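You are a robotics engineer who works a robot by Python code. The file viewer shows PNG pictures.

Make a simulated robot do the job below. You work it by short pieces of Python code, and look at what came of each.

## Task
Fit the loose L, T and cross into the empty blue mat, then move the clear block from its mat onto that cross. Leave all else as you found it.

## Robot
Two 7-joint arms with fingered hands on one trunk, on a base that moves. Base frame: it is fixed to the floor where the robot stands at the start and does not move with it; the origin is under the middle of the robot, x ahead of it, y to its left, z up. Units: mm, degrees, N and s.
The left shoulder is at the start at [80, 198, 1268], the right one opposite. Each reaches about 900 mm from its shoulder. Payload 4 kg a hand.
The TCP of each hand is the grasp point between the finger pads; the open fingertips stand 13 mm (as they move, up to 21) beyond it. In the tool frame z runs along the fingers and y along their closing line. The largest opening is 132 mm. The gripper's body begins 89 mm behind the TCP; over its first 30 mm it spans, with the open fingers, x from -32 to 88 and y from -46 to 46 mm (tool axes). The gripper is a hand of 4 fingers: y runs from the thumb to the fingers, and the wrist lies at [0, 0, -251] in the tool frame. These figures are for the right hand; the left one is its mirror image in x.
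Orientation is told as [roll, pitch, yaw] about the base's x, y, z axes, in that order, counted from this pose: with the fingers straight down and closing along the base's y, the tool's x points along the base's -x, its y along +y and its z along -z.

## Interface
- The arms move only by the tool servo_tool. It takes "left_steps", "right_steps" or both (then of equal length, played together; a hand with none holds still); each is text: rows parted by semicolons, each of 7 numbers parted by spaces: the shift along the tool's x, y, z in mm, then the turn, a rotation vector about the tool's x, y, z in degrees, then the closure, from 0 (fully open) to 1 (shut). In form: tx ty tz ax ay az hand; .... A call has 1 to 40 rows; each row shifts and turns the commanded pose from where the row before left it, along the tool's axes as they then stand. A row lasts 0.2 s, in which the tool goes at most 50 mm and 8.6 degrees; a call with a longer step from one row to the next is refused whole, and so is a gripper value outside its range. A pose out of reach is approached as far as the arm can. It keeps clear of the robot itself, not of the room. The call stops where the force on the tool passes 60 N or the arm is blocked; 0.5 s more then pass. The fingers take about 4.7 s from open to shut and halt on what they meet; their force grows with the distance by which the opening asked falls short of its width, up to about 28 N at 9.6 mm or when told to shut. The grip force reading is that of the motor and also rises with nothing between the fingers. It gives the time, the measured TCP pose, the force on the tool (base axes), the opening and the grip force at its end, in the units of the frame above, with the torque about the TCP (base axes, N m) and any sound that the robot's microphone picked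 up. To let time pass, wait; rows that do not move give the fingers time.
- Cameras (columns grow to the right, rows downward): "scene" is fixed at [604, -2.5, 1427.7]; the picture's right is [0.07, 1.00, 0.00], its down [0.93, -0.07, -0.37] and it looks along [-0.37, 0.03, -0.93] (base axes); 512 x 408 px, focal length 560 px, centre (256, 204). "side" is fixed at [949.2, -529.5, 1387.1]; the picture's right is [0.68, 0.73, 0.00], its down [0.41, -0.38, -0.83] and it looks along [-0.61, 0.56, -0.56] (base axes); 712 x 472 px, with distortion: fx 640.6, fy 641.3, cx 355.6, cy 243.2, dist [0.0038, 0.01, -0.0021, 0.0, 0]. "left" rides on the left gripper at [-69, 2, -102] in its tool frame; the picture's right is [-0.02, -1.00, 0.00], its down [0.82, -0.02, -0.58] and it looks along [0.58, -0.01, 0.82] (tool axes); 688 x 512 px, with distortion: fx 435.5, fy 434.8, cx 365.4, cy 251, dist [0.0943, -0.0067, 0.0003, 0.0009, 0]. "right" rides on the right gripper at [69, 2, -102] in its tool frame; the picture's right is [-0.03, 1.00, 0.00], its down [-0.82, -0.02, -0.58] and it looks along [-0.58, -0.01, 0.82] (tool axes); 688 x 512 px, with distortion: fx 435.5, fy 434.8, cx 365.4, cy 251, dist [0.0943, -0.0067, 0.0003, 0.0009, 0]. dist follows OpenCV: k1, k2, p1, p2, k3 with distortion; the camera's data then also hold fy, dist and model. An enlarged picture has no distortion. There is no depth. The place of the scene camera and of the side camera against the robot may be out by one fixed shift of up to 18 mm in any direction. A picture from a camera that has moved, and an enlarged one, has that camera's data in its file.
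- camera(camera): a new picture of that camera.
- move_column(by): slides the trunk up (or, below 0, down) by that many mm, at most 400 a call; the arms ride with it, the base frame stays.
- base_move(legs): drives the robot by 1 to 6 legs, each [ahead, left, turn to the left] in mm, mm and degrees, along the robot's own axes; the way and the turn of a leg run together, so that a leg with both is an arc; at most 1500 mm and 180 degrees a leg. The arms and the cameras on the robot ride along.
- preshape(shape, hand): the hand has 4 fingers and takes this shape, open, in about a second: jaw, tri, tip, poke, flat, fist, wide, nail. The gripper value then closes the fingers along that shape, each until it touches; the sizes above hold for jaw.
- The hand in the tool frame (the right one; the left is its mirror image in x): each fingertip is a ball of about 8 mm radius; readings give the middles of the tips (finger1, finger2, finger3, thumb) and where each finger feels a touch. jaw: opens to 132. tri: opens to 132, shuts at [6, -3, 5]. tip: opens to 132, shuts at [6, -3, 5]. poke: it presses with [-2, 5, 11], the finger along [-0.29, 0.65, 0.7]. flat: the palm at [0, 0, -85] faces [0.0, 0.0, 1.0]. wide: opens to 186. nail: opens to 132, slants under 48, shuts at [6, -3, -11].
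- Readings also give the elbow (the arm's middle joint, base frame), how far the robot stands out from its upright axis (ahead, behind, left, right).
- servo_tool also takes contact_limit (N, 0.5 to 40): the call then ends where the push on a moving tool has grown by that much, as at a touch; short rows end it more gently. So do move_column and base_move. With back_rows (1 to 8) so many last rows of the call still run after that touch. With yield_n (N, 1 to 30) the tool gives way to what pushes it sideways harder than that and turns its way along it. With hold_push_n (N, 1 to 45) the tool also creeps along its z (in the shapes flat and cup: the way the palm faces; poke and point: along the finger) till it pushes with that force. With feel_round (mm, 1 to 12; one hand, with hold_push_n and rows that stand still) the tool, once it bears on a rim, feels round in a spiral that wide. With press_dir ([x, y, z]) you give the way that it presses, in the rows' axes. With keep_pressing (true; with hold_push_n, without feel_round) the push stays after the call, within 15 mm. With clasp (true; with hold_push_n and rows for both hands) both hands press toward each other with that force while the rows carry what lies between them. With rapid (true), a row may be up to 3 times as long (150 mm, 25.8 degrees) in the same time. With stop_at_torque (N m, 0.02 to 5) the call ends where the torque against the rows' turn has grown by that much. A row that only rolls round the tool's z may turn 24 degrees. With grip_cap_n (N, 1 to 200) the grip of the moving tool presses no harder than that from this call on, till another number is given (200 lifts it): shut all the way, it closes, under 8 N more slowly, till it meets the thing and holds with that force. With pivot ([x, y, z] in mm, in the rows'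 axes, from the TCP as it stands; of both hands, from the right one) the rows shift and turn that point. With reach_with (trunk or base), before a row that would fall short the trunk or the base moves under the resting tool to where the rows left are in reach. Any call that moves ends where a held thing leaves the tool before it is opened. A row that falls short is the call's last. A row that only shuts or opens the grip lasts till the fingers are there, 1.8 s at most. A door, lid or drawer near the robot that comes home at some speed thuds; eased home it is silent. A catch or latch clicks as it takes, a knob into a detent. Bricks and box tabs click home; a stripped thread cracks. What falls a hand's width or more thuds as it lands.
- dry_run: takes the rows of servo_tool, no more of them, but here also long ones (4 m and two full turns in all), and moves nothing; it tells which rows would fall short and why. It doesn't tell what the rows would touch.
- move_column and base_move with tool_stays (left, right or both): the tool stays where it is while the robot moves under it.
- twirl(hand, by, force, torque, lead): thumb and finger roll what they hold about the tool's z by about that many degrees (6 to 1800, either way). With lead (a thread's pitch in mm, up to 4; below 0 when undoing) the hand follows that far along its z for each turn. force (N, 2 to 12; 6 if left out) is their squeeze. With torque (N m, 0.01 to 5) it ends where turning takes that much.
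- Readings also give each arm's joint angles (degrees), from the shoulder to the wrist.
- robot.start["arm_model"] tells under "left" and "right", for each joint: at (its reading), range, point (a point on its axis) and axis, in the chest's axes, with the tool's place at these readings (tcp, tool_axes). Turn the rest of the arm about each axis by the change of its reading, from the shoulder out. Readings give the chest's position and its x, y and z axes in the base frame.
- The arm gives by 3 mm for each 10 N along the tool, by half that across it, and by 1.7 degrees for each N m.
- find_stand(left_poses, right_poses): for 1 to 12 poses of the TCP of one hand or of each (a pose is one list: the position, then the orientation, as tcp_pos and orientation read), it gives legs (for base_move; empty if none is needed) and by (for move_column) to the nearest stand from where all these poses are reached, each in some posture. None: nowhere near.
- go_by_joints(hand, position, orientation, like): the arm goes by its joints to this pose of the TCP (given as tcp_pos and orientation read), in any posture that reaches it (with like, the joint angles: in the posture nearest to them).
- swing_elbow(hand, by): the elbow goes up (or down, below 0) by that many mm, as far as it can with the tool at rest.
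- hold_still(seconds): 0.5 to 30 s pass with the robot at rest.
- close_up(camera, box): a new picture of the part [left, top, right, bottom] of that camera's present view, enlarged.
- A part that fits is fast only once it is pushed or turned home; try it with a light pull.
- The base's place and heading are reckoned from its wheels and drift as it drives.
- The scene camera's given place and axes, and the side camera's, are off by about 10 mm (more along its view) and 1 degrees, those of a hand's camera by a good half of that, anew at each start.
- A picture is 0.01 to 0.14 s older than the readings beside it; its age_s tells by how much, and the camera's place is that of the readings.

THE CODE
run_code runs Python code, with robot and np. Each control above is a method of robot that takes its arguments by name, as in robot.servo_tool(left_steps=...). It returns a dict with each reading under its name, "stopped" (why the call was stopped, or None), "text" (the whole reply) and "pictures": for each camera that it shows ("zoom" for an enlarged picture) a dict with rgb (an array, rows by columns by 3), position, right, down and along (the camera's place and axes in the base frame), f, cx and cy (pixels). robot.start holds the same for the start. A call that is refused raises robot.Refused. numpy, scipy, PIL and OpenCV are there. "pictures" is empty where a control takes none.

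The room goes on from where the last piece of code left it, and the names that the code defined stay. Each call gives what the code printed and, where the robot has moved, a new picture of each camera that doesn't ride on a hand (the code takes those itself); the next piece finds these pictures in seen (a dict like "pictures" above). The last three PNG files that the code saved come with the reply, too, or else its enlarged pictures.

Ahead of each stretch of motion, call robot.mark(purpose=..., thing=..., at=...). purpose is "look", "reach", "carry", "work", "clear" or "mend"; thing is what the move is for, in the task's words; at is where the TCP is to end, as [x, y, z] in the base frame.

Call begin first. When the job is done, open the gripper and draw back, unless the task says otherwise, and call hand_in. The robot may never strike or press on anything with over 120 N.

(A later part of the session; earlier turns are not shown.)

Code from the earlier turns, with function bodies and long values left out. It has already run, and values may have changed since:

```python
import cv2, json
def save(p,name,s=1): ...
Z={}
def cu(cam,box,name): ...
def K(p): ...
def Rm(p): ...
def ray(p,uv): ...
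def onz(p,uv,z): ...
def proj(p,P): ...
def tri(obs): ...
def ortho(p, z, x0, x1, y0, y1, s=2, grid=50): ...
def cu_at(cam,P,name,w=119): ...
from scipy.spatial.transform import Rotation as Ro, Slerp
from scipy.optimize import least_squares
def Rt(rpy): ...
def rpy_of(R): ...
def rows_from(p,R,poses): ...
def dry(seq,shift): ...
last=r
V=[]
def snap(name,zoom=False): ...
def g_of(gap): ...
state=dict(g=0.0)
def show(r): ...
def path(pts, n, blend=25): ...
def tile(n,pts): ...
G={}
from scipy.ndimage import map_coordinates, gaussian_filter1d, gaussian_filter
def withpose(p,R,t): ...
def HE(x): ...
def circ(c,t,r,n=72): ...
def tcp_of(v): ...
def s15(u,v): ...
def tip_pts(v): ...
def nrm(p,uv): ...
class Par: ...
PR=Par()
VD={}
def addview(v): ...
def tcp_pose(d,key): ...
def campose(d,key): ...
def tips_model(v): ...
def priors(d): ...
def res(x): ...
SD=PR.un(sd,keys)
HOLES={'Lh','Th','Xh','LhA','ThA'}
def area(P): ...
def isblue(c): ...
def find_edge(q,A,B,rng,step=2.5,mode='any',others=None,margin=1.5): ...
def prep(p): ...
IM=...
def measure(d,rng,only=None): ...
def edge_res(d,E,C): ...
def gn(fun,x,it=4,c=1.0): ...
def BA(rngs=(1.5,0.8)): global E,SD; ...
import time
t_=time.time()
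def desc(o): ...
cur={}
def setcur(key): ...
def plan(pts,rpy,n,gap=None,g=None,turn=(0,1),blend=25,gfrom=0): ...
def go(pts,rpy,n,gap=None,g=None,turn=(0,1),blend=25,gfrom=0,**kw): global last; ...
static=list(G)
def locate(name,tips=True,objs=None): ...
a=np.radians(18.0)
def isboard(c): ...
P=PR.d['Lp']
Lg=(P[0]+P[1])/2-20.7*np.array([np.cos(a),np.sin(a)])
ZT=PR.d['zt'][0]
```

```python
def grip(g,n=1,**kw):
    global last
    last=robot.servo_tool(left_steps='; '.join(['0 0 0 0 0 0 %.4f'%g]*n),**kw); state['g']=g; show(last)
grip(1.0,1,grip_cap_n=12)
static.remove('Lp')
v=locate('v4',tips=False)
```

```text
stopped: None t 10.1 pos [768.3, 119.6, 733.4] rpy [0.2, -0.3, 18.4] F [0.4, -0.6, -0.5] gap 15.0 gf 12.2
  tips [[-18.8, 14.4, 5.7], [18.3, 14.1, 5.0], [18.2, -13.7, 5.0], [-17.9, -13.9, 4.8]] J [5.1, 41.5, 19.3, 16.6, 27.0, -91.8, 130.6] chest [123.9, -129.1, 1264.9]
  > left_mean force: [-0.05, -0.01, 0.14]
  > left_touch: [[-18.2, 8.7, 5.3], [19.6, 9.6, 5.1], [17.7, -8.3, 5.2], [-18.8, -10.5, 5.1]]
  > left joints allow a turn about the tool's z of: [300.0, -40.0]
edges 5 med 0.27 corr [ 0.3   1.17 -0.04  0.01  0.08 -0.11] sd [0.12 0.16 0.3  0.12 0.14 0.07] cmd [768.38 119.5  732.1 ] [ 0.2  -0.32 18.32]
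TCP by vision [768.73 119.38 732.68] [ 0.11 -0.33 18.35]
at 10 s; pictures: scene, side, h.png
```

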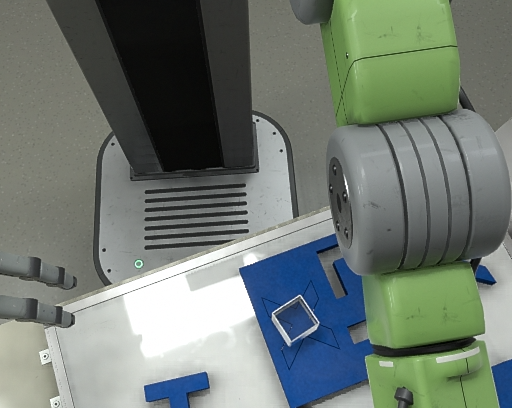

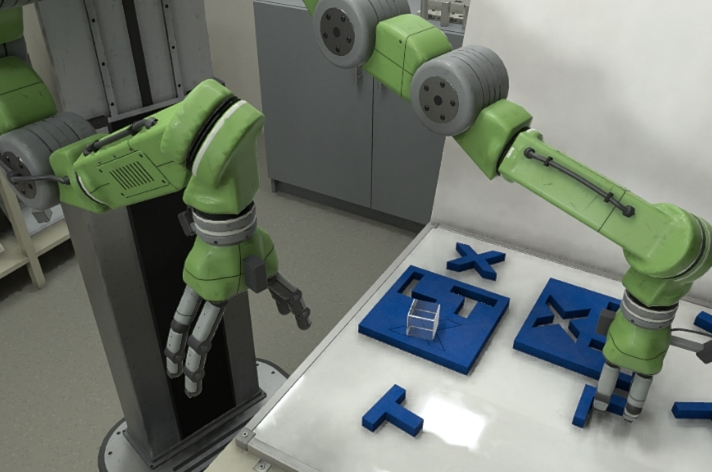

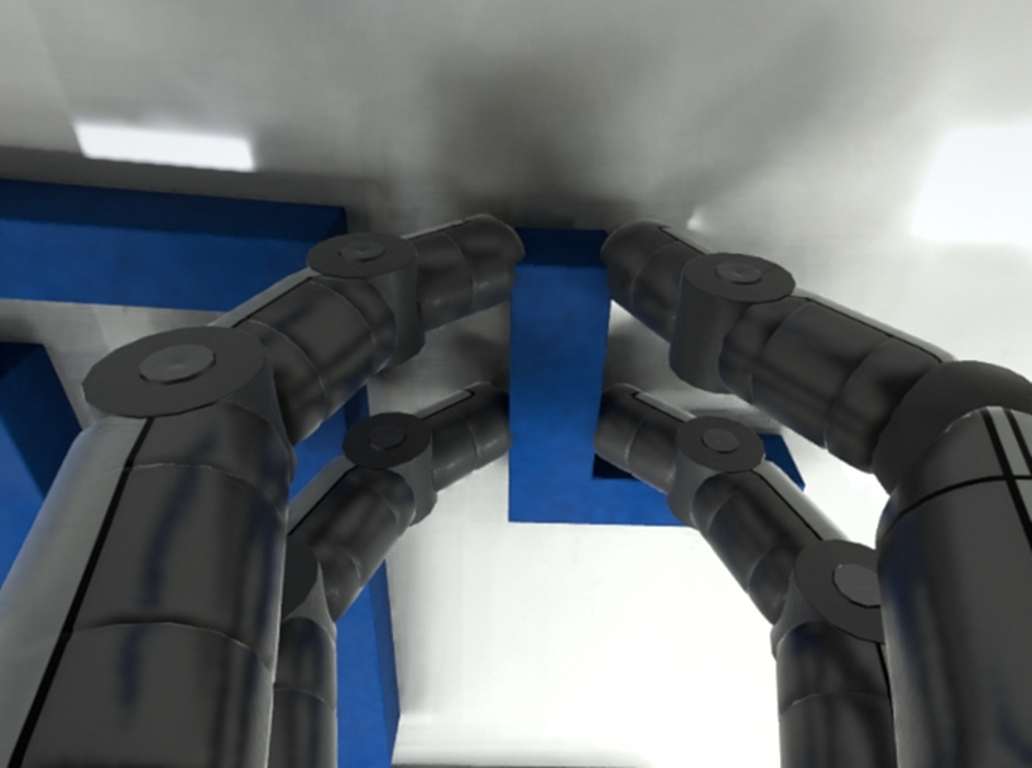

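```python
def fit2d(P,Q):
    # best rigid fit of polygon P into polygon Q by edge distances, over the cyclic shifts
    out=[]
    for s in range(len(P)):
        Qs=np.roll(Q,-s,0); a=P-P.mean(0); b=Qs-Qs.mean(0)
        th=np.arctan2((a[:,0]*b[:,1]-a[:,1]*b[:,0]).sum(),(a*b).sum()); R=np.array([[np.cos(th),-np.sin(th)],[np.sin(th),np.cos(th)]])
        out.append((np.sqrt(((a@R.T-b)**2).sum(1).mean()),s,np.degrees(th)))
    return sorted(out)
def gaps(Pw,Q):
    # play of each piece edge's ends against the matching hole edge
    sg=np.sign(area(Q)); e=np.roll(Q,-1,0)-Q; n=sg*np.c_[e[:,1],-e[:,0]]; n/=np.linalg.norm(n,axis=1,keepdims=True)
    return np.c_[((Q-Pw)*n).sum(1),((Q-np.roll(Pw,-1,0))*n).sum(1)]
held={}
def take(o,key):
    R,t=tcp_pose(PR.d,key); P=PR.d[o]; c=P.mean(0)
    held.update(o=o,loc=P-c,R=R.T,t=R.T@(np.r_[c,PR.d['zt'][0]]-t))
def heldpts(lev,Rh=None,th=None):
    Rh=held['R'] if Rh is None else Rh; th=held['t'] if th is None else th
    return np.c_[held['loc'],np.full(len(held['loc']),-lev*PR.d['th'][0])]@Rh.T+th
def fit_held(key,side=None,sig=(1.5,1.5,.7,.7,.7,1.5),rngs=(2,1.2,.6)):
    R,t=tcp_pose(PR.d,key); cams=[(campose(PR.d,key),VD[key]['zooms'][:4])]
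    if side is not None: cams.append((campose(PR.d,'side'),[side]))
    x=np.zeros(6); n=len(held['loc']); sg=np.sign(area(held['loc']))
    def W(x): 
        Rh=Ro.from_rotvec(x[3:],degrees=True).as_matrix()@held['R']; return [heldpts(l,Rh,held['t']+x[:3])@R.T+t for l in (0,1)]
    for rng in rngs:
        Wp=W(x); EE=[]
        for (Rc,tc),ps in cams:
            for p in ps:
                q=withpose(prep(p),Rc,tc)
                for i in range(n):
                    j=(i+1)%n; e=Wp[0][j]-Wp[0][i]; facing=sg*np.array([e[1],-e[0]])@(tc-Wp[0][i])[:2]>0
                    for lev in ((0,1) if facing else (0,)):
                        uv=find_edge(q,Wp[lev][i],Wp[lev][j],rng,step=2,others=Wp[1-lev][i]-Wp[lev][i] if facing else None)
                        if len(uv)>=3: EE.append((tc,nrm(p,uv)@Rc.T,i,j,lev,p['f']))
        def f(x):
            Wp=W(x); out=[]
            for tc,r,i,j,lev,ff in EE:
                nn=np.cross(Wp[lev][i]-tc,Wp[lev][j]-tc); out.append(r@nn/np.linalg.norm(nn)*ff/.5*min(1,np.sqrt(3/len(r))))
            e=np.concatenate(out); f.n0=len(e); return np.r_[e,x/np.array(sig)]
        x,sd,r=gn(f,x,3,c=rng*1.7)
    held['R']=Ro.from_rotvec(x[3:],degrees=True).as_matrix()@held['R']; held['t']=held['t']+x[:3]
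    print('held: edges',len(EE),'med',np.median(np.abs(r[:f.n0])).round(2),'change',x,'sd',sd,'t',held['t'],'up',held['R'][:,2]*57.3)
def target(hole,s,yaw0,level=True):
    Q=np.roll(PR.d[hole],-s,0)
    def f(x):
        Wb=heldpts(1)@Rt(x[3:6]).T+x[:3]
        return np.r_[(gaps(Wb[:,:2],Q)-x[6]).ravel(),(Wb[:,2]-PR.d['zt'][0])*(1 if level else .01),x[3:5]*(0 if level else 100)]
    so=least_squares(f,np.r_[Q.mean(0),750,0,0,yaw0,.7]); x=so.x
    print('target (bottom at mat top)',x,'min play',gaps((heldpts(1)@Rt(x[3:6]).T+x[:3])[:,:2],Q).min().round(2)); return x[:3],x[3:6]
print(fit2d(PR.d['Lp'],PR.d['Lh'])[:2],fit2d(PR.d['Tp'],PR.d['Th'])[:2],fit2d(PR.d['Xp'],PR.d['Xh'])[:3])
take('Lp','v4'); fit_held('v4',sig=(1.5,1.5,.3,.3,.3,1.5))
tp_,tr_=target('Lh',0,16)
```

```text
[(np.float64(1.0532688876105876), 0, np.float64(-1.9308434182814622)), (np.float64(37.03955494127326), 4, np.float64(155.3185827270685))] [(np.float64(1.0231720755792322), 4, np.float64(-172.61384265282032)), (np.float64(21.225637739439595), 1, np.float64(-52.77159862830317))] [(np.float64(1.4468646202536748), 10, np.float64(81.96732790549835)), (np.float64(1.7792085695394433), 4, np.float64(-98.0325935476512)), (np.float64(14.680567979533134), 7, np.float64(171.98240635352823))]
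held: edges 6 med 0.27 change [ 0.52  0.86 -0.5   0.02  0.42  0.8 ] sd [0.18 0.03 0.23 0.19 0.18 0.1 ] t [ 19.02 -18.22   1.43] up [ -0.75   0.12 -57.29]
target (bottom at mat top) [701.7  304.86 748.72   0.12  -0.75  17.2    0.78] min play 0.56
at 10 s; pictures: none, as the robot has not moved
```

```python
robot.mark(purpose='carry',thing='loose L',at=[701,305,745])
p=cur['p']; T=np.array([701.4,305.0,755.5])
go([[p[0],p[1],778],[T[0],T[1],778],T],[0.1,-0.3,16.7],14,blend=20)
v=locate('v5',tips=False)
sp=cu_at('side',(685,285,740),'tmp'); save(sp,'s.png')
fit_held('v5',sp); tp_,tr_=target('Lh',0,16)
```

```text
stopped: None t 13.4 pos [700.2, 305.5, 756.7] rpy [0.4, -0.4, 16.9] F [0.6, -0.6, 0.6] gap 15.1 gf 11.8
  tips [[-18.8, 14.4, 5.7], [18.3, 14.1, 5.0], [18.2, -13.7, 5.0], [-17.9, -13.9, 4.8]] J [25.3, 30.5, 28.5, 26.4, 31.7, -102.5, 113.4] chest [124.8, -128.5, 1269.7]
  > left_touch: [[-18.1, 8.6, 4.9], [19.6, 8.2, 5.2], [18.1, -8.9, 5.6], [-18.7, -9.3, 5.1]]
  > left joints allow a turn about the tool's z of: [290.0, -60.0]
edges 22 med 0.43 corr [-0.87  0.45 -0.86 -0.03  0.15 -0.07] sd [0.05 0.05 0.09 0.05 0.02 0.02] cmd [701.4 305.  755.5] [ 0.1 -0.3 16.7]
TCP by vision [701.55 305.29 755.73] [ 0.34 -0.34 16.76]
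held: edges 15 med 0.42 change [-0.13 -0.03  1.57 -0.16 -3.84 -0.05] sd [0.05 0.03 0.05 0.12 0.11 0.08] t [ 18.89 -18.26   3.  ] up [  3.09  -0.04 -57.22]
target (bottom at mat top) [701.73 304.89 748.96  -0.04   3.09  17.15   0.78] min play 0.56
at 13 s; pictures: scene, side, h.png, s.png
```

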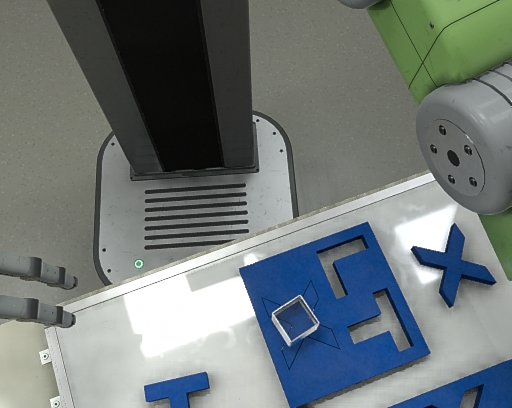

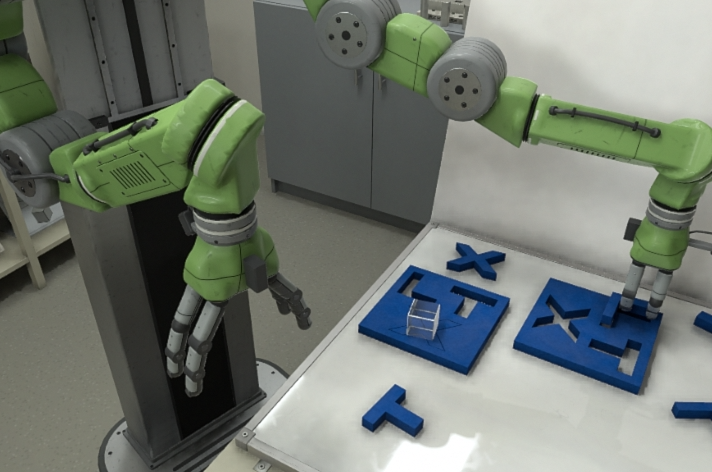

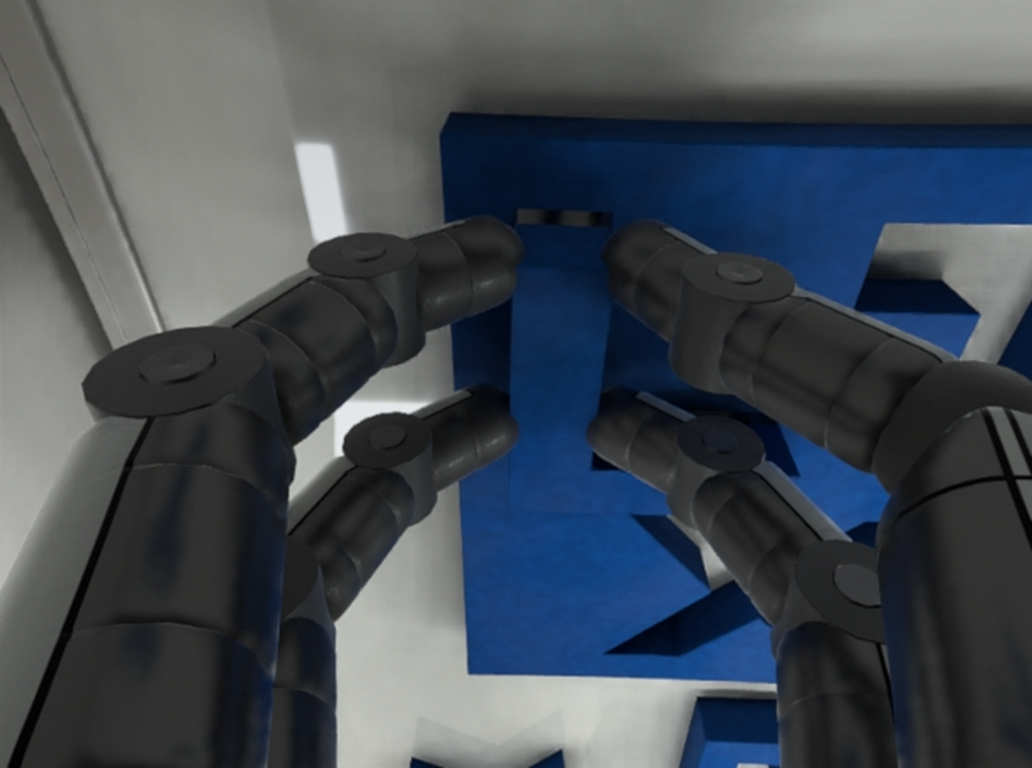

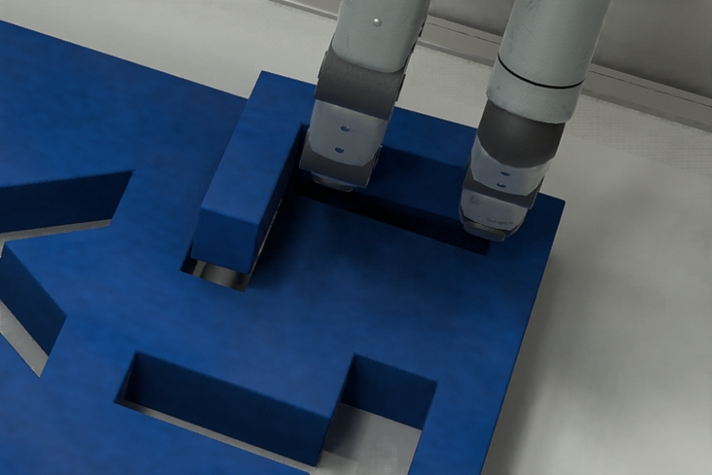

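```python
def overlay(p,key,objs,hk=None,s=1.5,gam=.55):
    R,t=campose(PR.d,key); q=withpose(p,R,t)
    im=cv2.resize((255*(p['rgb']/255.)**gam).astype(np.uint8),None,fx=s,fy=s,interpolation=cv2.INTER_CUBIC)
    def poly(P,col):
        for i in range(len(P)):
            A,B=P[i],P[(i+1)%len(P)]; n=max(2,int(np.linalg.norm(B-A)/2.5))
            for uv in proj(q,A+np.linspace(0,1,n)[:,None]*(B-A)):
                if np.abs(uv).max()<5000: cv2.circle(im,(int(round(((uv[0]+.5)*s-.5)*16)),int(round(((uv[1]+.5)*s-.5)*16))),12,col,-1,cv2.LINE_AA,4)
    for o in objs: poly(np.c_[PR.d[o],np.full(len(PR.d[o]),PR.d['zt'][0])],(255,255,0))
    if hk:
        R,t=tcp_pose(PR.d,hk); poly(heldpts(0)@R.T+t,(255,0,0)); poly(heldpts(1)@R.T+t,(0,255,0))
    return im
save(overlay(v['zooms'][4],'v5',['Lh','Th','Xh','matB'],'v5'),'h.png'); save(overlay(sp,'side',['Lh','Th','Xh','matB'],'v5'),'s.png')
```

```text
at 13 s; pictures: h.png, s.png
```

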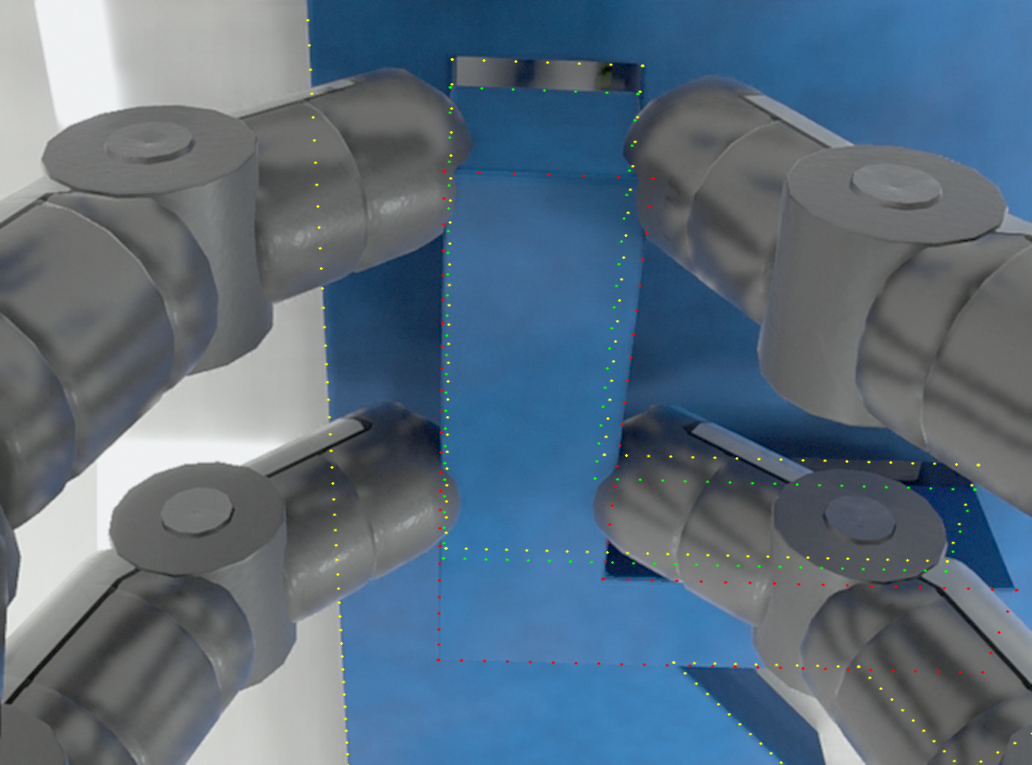

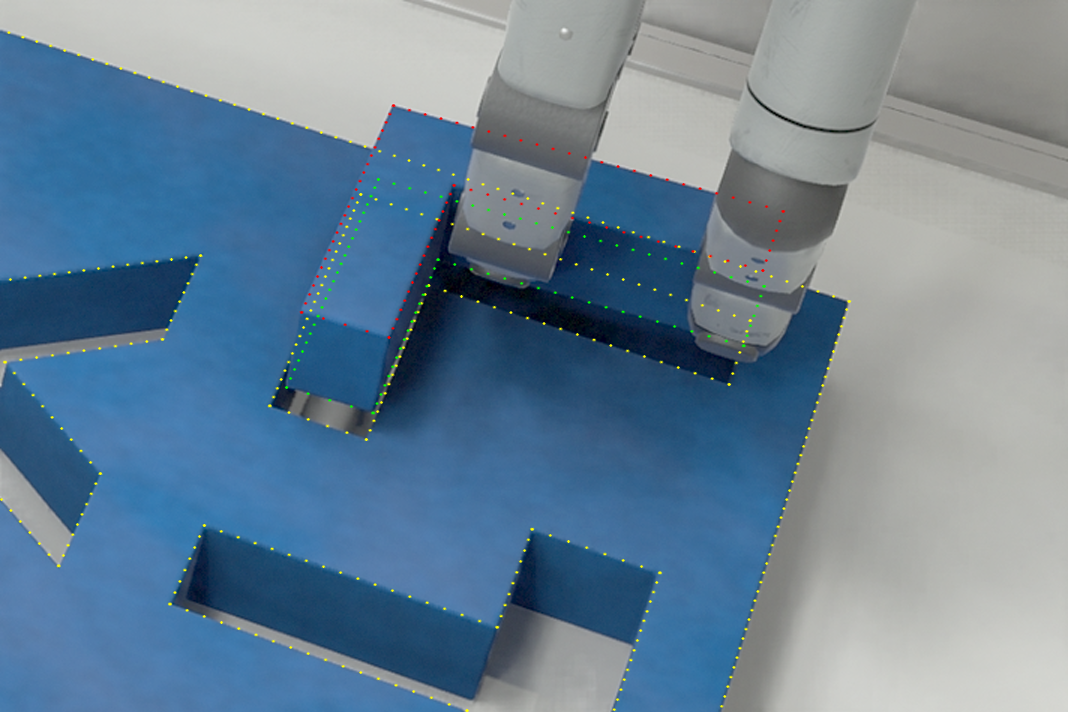

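```python
BA((0.7,0.5)); setcur('v5')
fit_held('v5',sp,sig=(2,2,2,3,3,3),rngs=(.8,.5)); tp_,tr_=target('Lh',0,16)
def now_gaps(key,hole,s):
    R,t=tcp_pose(PR.d,key); Wb=heldpts(1)@R.T+t; print('play now\n',gaps(Wb[:,:2],np.roll(PR.d[hole],-s,0)).T,'\nbottom over mat',Wb[:,2]-PR.d['zt'][0])
now_gaps('v5','Lh',0); desc('Lh'); desc('Lp')
```

```text
494 5619 med 0.1021594224012296
493 5612 med 0.10133784459498381
he [-0.07  2.07  0.12  0.52  0.06  0.05] [0.15 0.13 0.23 0.04 0.05 0.05]
side [10.67 -6.82 -1.25 -0.17 -0.25 -0.13] [0.85 0.8  0.77 0.03 0.03 0.05]
scene [ 8.46 -8.43 -7.32 -0.84 -0.05  0.35] [1.62 1.14 0.72 0.09 0.13 0.05]
zt [730.87] [0.36]
th [16.4] [0.03]
rt [7.71] [0.06]
v0 [ 0.3  -0.84 -0.04 -0.   -0.04  0.01] [0.3  0.28 0.3  0.06 0.07 0.05]
v1 [-0.18 -0.11  0.04  0.07  0.01 -0.03] [0.22 0.21 0.27 0.04 0.05 0.04]
v2 [ 0.11 -0.26  0.56 -0.02  0.01  0.05] [0.25 0.21 0.3  0.06 0.06 0.04]
v3 [ 0.02  0.88 -0.18  0.03  0.01 -0.11] [0.25 0.21 0.29 0.06 0.07 0.05]
v4 [ 0.24  0.94  0.12  0.    0.01 -0.06] [0.26 0.24 0.33 0.07 0.08 0.06]
v5 [-0.78  0.18 -0.48 -0.01  0.08 -0.03] [0.25 0.25 0.28 0.05 0.05 0.04]
TCP by vision [701.64 305.02 756.12] [ 0.34 -0.42 16.8 ]
held: edges 15 med 0.28 change [ 0.13 -0.01  0.11  0.05 -0.01  0.02] sd [0.05 0.03 0.05 0.13 0.12 0.08] t [ 19.02 -18.26   3.11] up [  3.1    0.01 -57.22]
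target (bottom at mat top) [701.94 304.61 749.36   0.01   3.1   17.15   0.78] min play 0.55
play now
 [[-0.2   1.16 -0.1   1.67  1.58 -0.14]
 [-0.11  1.42  0.32  1.57  2.    0.08]] 
bottom over mat [8.03 7.9  4.85 4.53 3.66 4.11]
Lh len [19.24 49.76 46.38 16.03 65.52 65.72] ang [ -73.87 -164.11  -73.91 -164.75  106.04   15.82]
Lp len [17.97 49.92 46.09 14.17 64.1  64.08] ang [ -72.14 -162.01  -71.99 -162.04  107.95   17.95]
at 13 s; pictures: none, as the robot has not moved
```

```python
go([tp_+[0,0,1.8]],[0,3.0,17.1],3,contact_limit=3)
static.remove('Lh')
def check(name,hole,s,yaw,level=True,sig=(1,1,1,2,2,1)):
    global v,sp,tp_,tr_
    v=locate(name,tips=False); sp=cu_at('side',(*PR.d[hole].mean(0),738),'tmp')
    fit_held(name,sp,sig=sig); tp_,tr_=target(hole,s,yaw,level); now_gaps(name,hole,s)
    save(overlay(v['zooms'][4],name,['Lh','Th','Xh','matB'],name),'h.png'); save(overlay(sp,'side',['Lh','Th','Xh','matB'],name),'s.png')
check('v6','Lh',0,16)
```

```text
stopped: None t 14.5 pos [700.3, 305.1, 750.9] rpy [-0.1, 3.2, 16.8] F [0.1, 0.5, 0.8] gap 15.1 gf 12.2
  tips [[-18.8, 14.4, 5.7], [18.3, 14.1, 5.0], [18.2, -13.7, 5.0], [-17.9, -13.9, 4.8]] J [25.2, 39.2, 21.1, 20.6, 30.9, -101.2, 112.8] chest [124.9, -128.5, 1269.7]
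  > left_touch: [[-17.7, 8.7, 5.1], [19.2, 9.2, 4.9], [18.0, -8.4, 4.7], [-18.8, -10.6, 5.3]]
  > left joints allow a turn about the tool's z of: [280.0, -60.0]
edges 25 med 0.22 corr [-0.46  1.35 -0.6   0.05  0.2  -0.16] sd [0.05 0.04 0.08 0.04 0.02 0.02] cmd [701.94 304.61 751.16] [ 0.   3.  17.1]
TCP by vision [702.12 305.51 750.52] [-0.01  3.22 16.77]
held: edges 14 med 0.37 change [-0.16  0.04 -0.11 -0.11  0.13  0.1 ] sd [0.04 0.03 0.05 0.13 0.11 0.08] t [ 18.86 -18.22   3.  ] up [  2.97  -0.1  -57.22]
target (bottom at mat top) [701.75 304.55 749.26  -0.1    2.97  17.26   0.78] min play 0.55
play now
 [[ 0.15  1.37  0.39  1.98  0.94 -0.49]
 [ 0.29  1.74  0.93  1.92  1.53 -0.14]] 
bottom over mat [1.19 1.16 1.38 1.31 1.38 1.47]
at 15 s; pictures: scene, side, h.png, s.png
```

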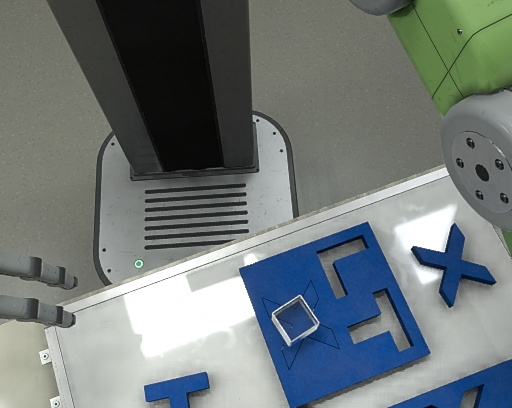

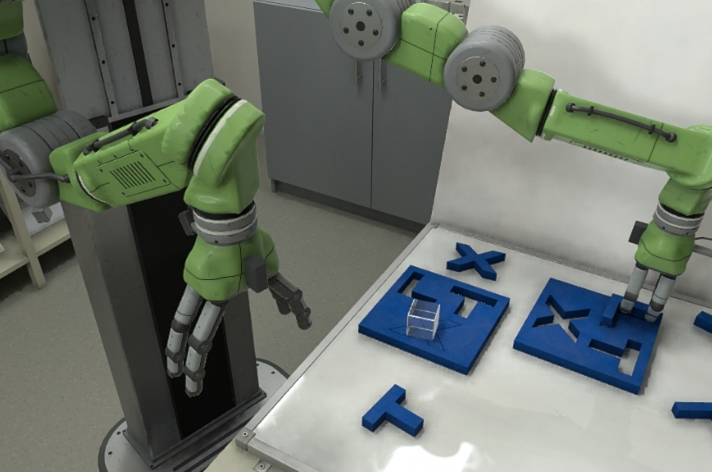

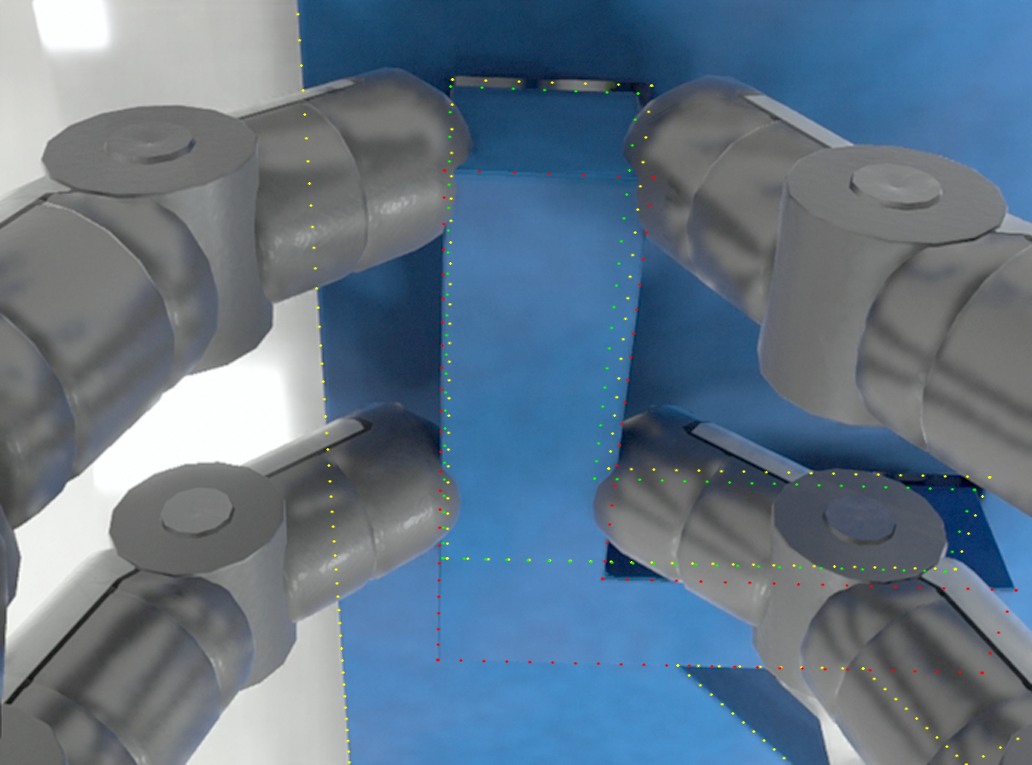

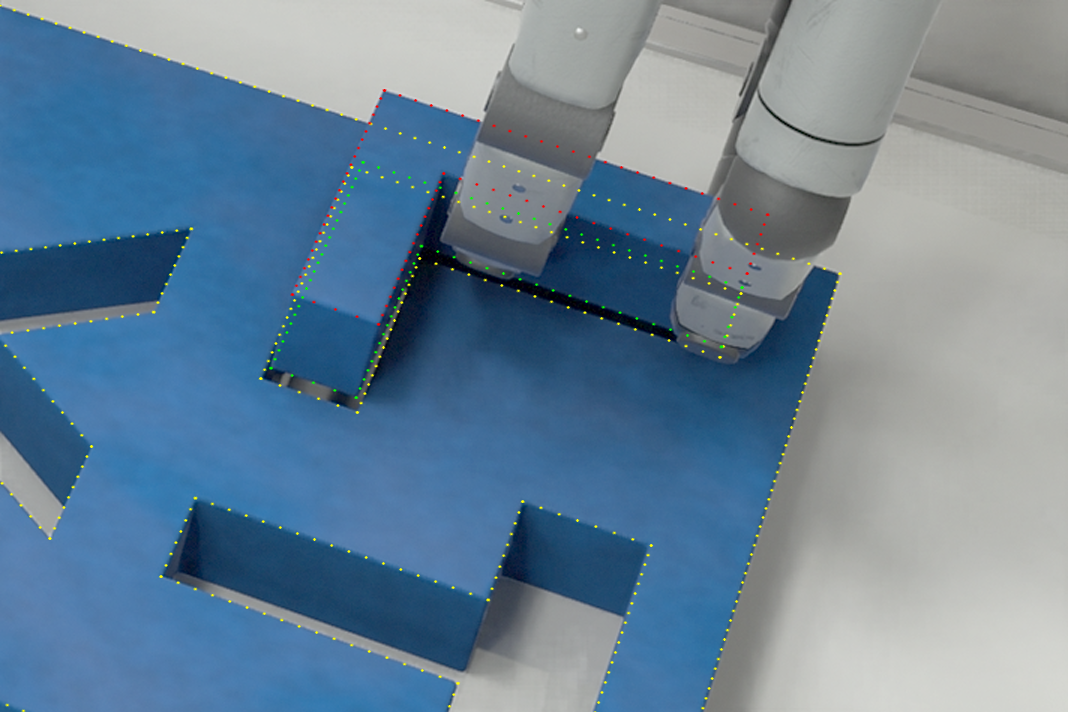

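```python
go([[tp_[0],tp_[1],cur['p'][2]-0.3]],[0,3.15,17.2],2)
check('v7','Lh',0,16)
```

```text
stopped: None t 15.1 pos [699.8, 304.1, 749.5] rpy [-0.2, 3.1, 17.4] F [-0.2, 0.4, -0.7] gap 15.1 gf 12.0
  tips [[-18.8, 14.4, 5.7], [18.3, 14.1, 5.0], [18.2, -13.7, 5.0], [-17.9, -13.9, 4.8]] J [25.2, 38.4, 21.9, 20.9, 31.2, -101.4, 113.5] chest [124.8, -128.5, 1269.7]
  > left_touch: [[-17.9, 7.8, 5.7], [19.1, 9.5, 4.6], [17.8, -8.7, 5.1], [-19.3, -10.7, 5.4]]
  > left joints allow a turn about the tool's z of: [290.0, -60.0]
edges 26 med 0.24 corr [ 0.71 -0.55 -0.74  0.    0.06 -0.14] sd [0.04 0.04 0.08 0.04 0.02 0.02] cmd [701.75 304.55 750.22] [ 0.    3.15 17.2 ]
TCP by vision [701.24 304.27 750.24] [-0.26  3.13 17.32]
held: edges 12 med 0.25 change [-0.29 -0.   -0.29  0.06 -0.05 -0.13] sd [0.04 0.03 0.05 0.13 0.09 0.08] t [ 18.57 -18.22   2.71] up [  3.02  -0.04 -57.22]
target (bottom at mat top) [701.52 304.43 748.99  -0.04   3.02  17.12   0.78] min play 0.55
play now
 [[1.13 0.6  1.16 0.6  0.75 1.07]
 [1.05 0.36 1.13 0.36 0.55 0.63]] 
bottom over mat [1.18 1.25 1.34 1.51 1.54 1.29]
at 15 s; pictures: scene, side, h.png, s.png
```

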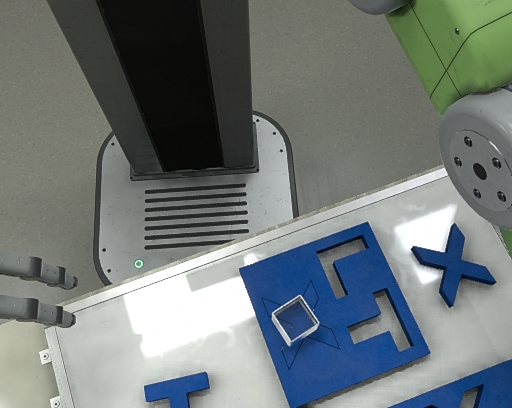

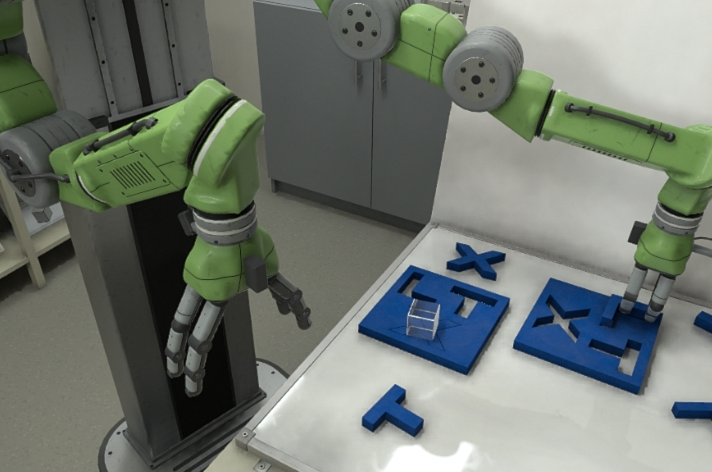

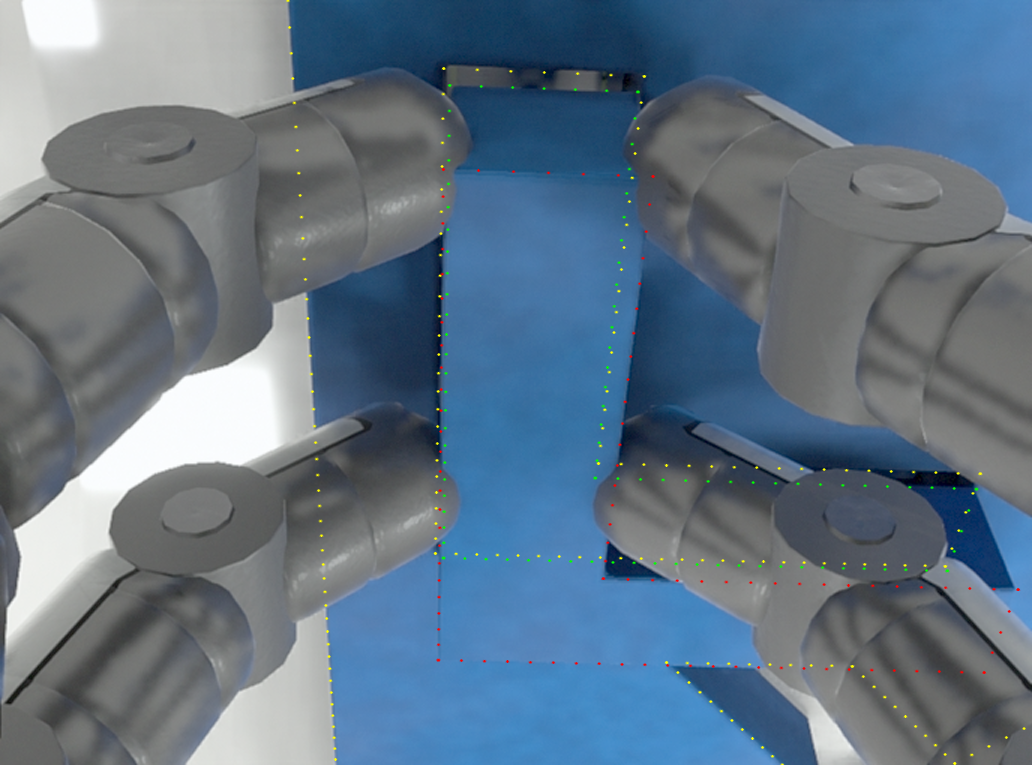

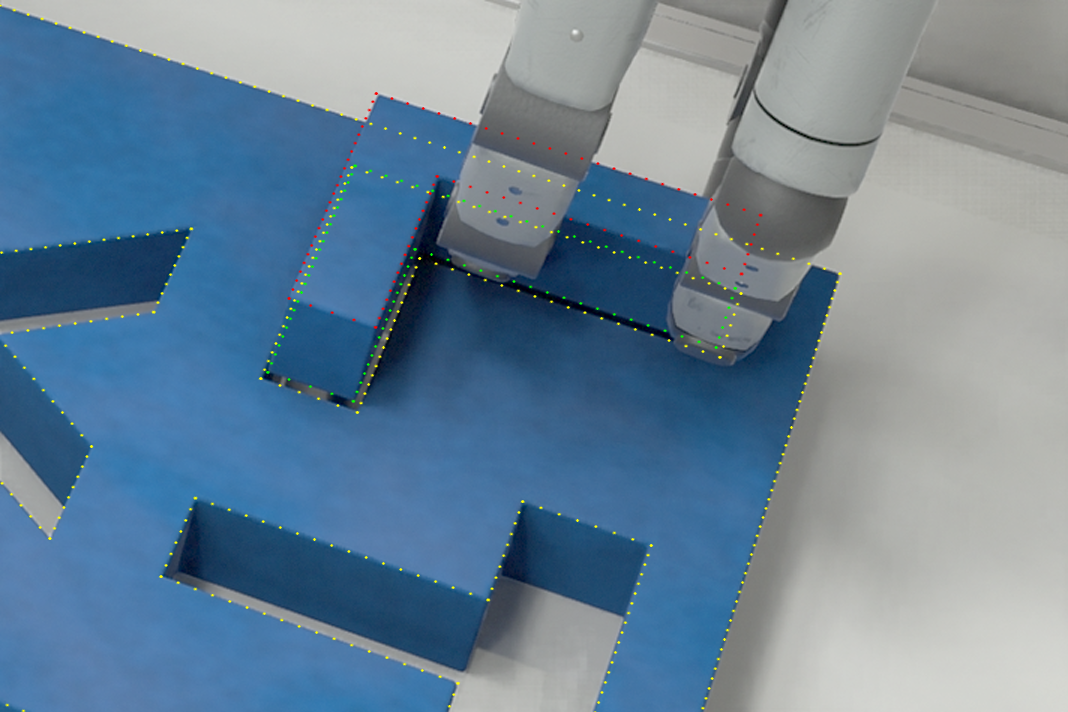

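```python
go([cur['p']+[0.15,0.1,-5.8]],cur['r'],4,contact_limit=4)
check('v8','Lh',0,16)
```

```text
stopped: stopped in row 4 (left hand): the force on the tool changed by as much as was asked; the commanded pose now lies on the row's line, as far along as the tool got t 16.5 pos [699.5, 305.2, 748.6] rpy [-0.2, 3.4, 17.4] F [-0.5, -0.4, 2.9] gap 15.3 gf 11.8
  tips [[-18.8, 14.4, 5.7], [18.3, 14.1, 5.0], [18.2, -13.7, 5.0], [-17.9, -13.9, 4.8]] J [25.2, 39.6, 20.5, 20.2, 30.9, -100.7, 113.1] chest [124.6, -128.6, 1269.7]
  > left_touch: [[-18.3, 7.3, 5.1], [18.7, 9.2, 5.1], [17.6, -8.7, 5.3], [-18.7, -10.1, 5.3]]
  > left joints allow a turn about the tool's z of: [280.0, -60.0]
  > stopped in row 4 (left hand): the force on the tool changed by as much as was asked; the commanded pose now lies on the row's line, as far along as the tool got
edges 25 med 0.26 corr [ 0.2  -0.17 -0.52  0.04  0.05 -0.04] sd [0.05 0.04 0.08 0.04 0.02 0.02] cmd [699.5 305.2 748.6] [-0.26  3.13 17.32]
TCP by vision [701.48 304.72 748.36] [-0.2   3.35 17.31]
held: edges 12 med 0.3 change [ 0.19 -0.11 -0.35 -0.4   1.53  0.04] sd [0.05 0.03 0.05 0.13 0.1  0.08] t [ 18.76 -18.34   2.36] up [  1.5   -0.44 -57.28]
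target (bottom at mat top) [701.58 304.6  749.01  -0.44   1.5   17.17   0.78] min play 0.55
play now
 [[1.44 0.93 1.47 0.99 0.38 0.66]
 [1.39 0.76 1.5  0.77 0.27 0.3 ]] 
bottom over mat [-1.24 -1.3   0.32  0.16  0.62  0.84]
at 17 s; pictures: scene, side, h.png, s.png
```

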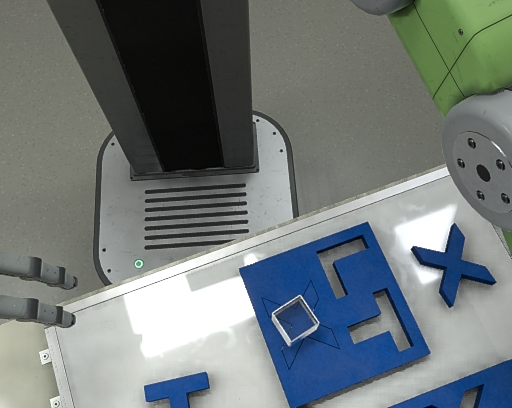

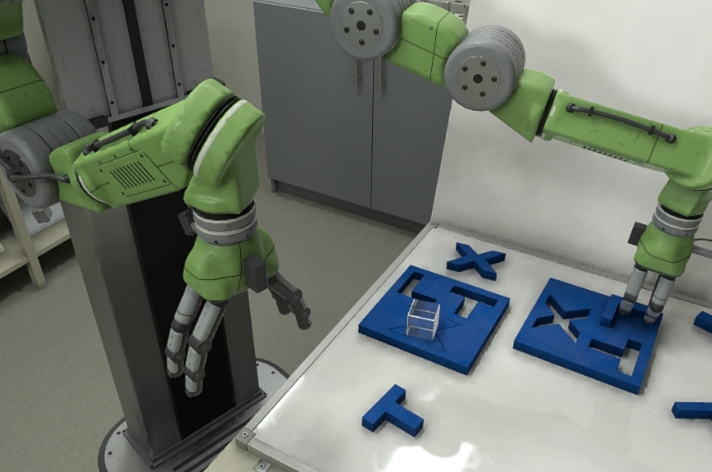

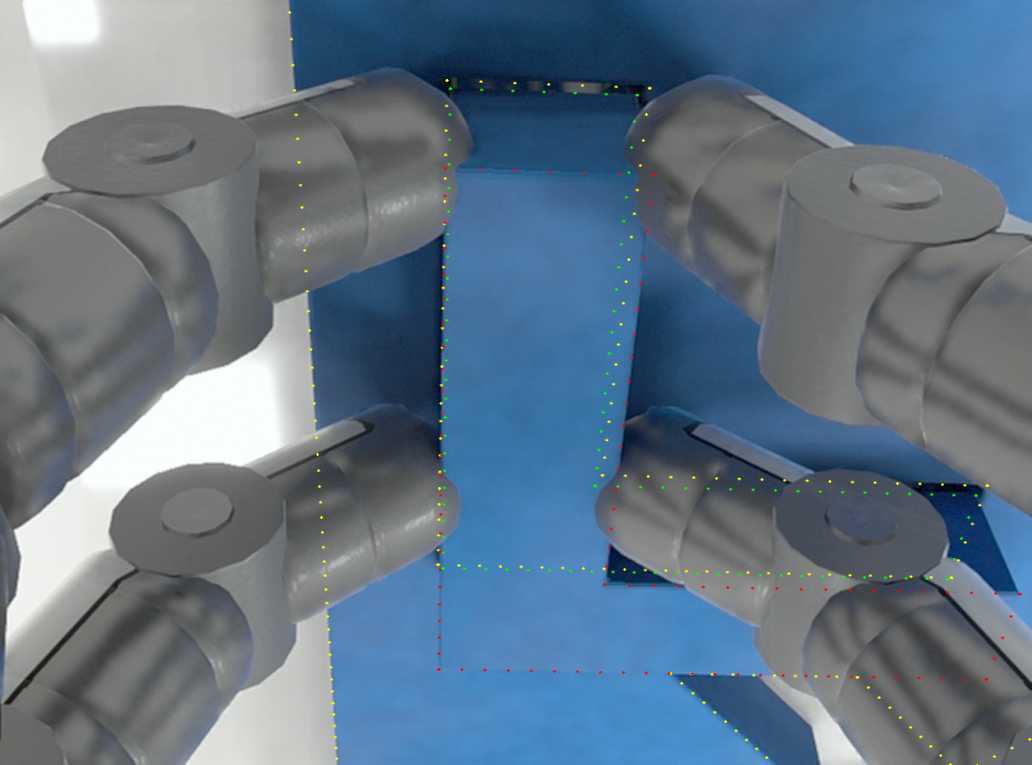

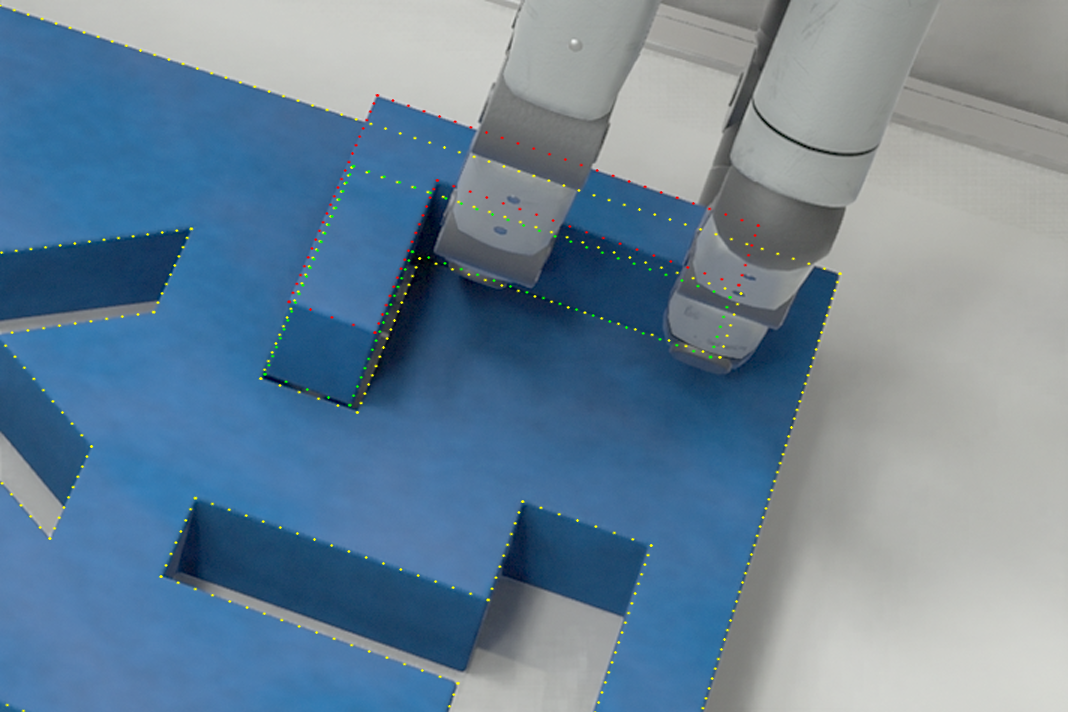

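```python
def steps(ds,drpy=(0,0,0),g=None,**kw):
    # small base-frame steps, one row each
    global last
    g=state['g'] if g is None else g; p=cur['p'].copy(); poses=[]; r1=cur['r']+np.array(drpy)
    for d in ds: p=p+np.array(d,float); poses.append((p,Rt(r1),g))
    last=robot.servo_tool(left_steps=rows_from(cur['p'],Rt(cur['r']),poses),**kw); show(last); cur['p']=p; cur['r']=r1; state['g']=g
U=np.array([np.cos(np.radians(16)),np.sin(np.radians(16)),0]); Wv=np.array([-U[1],U[0],0]); UP=np.array([0,0,1.])
steps([0.3*U+1.2*UP,0.55*U-0.25*Wv,-1.2*UP,-1.3*UP,-1.3*UP,-1.3*UP],contact_limit=4)
check('v9','Lh',0,16)
```

```text
stopped: stopped in row 6 (left hand): the force on the tool changed by as much as was asked; the commanded pose now lies on the row's line, as far along as the tool got t 18.4 pos [701.7, 304.7, 746.6] rpy [-0.2, 3.1, 17.3] F [-0.6, 0.5, 1.1] gap 15.9 gf 12.4
  tips [[-17.9, 12.3, 4.3], [18.3, 14.1, 5.0], [18.2, -13.7, 5.0], [-18.7, -13.9, 3.7]] J [25.1, 39.9, 20.0, 20.1, 30.5, -99.9, 112.9] chest [124.8, -128.4, 1269.7]
  > left_touch: [[-19.9, 7.9, 5.7], [19.2, 9.1, 4.5], [18.0, -8.9, 4.7], [-19.2, -10.5, 4.3]]
  > left joints allow a turn about the tool's z of: [280.0, -60.0]
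  > stopped in row 6 (left hand): the force on the tool changed by as much as was asked; the commanded pose now lies on the row's line, as far along as the tool got
edges 24 med 0.43 corr [-1.32 -0.34  0.01  0.09 -0.02  0.09] sd [0.05 0.04 0.08 0.04 0.02 0.02] cmd [702.37 304.71 744.46] [-0.2   3.35 17.31]
TCP by vision [702.34 304.14 746.74] [-0.06  3.   17.46]
held: edges 11 med 0.46 change [-0.29  0.01  0.49  0.05 -1.11 -0.27] sd [0.05 0.03 0.06 0.13 0.12 0.08] t [ 18.47 -18.33   2.85] up [  2.61  -0.4  -57.24]
target (bottom at mat top) [701.46 304.47 749.16  -0.4    2.61  16.89   0.78] min play 0.55
play now
 [[ 0.21  0.43  0.13  0.14  2.05  1.62]
 [ 0.03 -0.11 -0.17 -0.18  1.47  0.81]] 
bottom over mat [-2.5  -2.61 -2.26 -2.53 -2.43 -2.06]
at 18 s; pictures: scene, side, h.png, s.png
```

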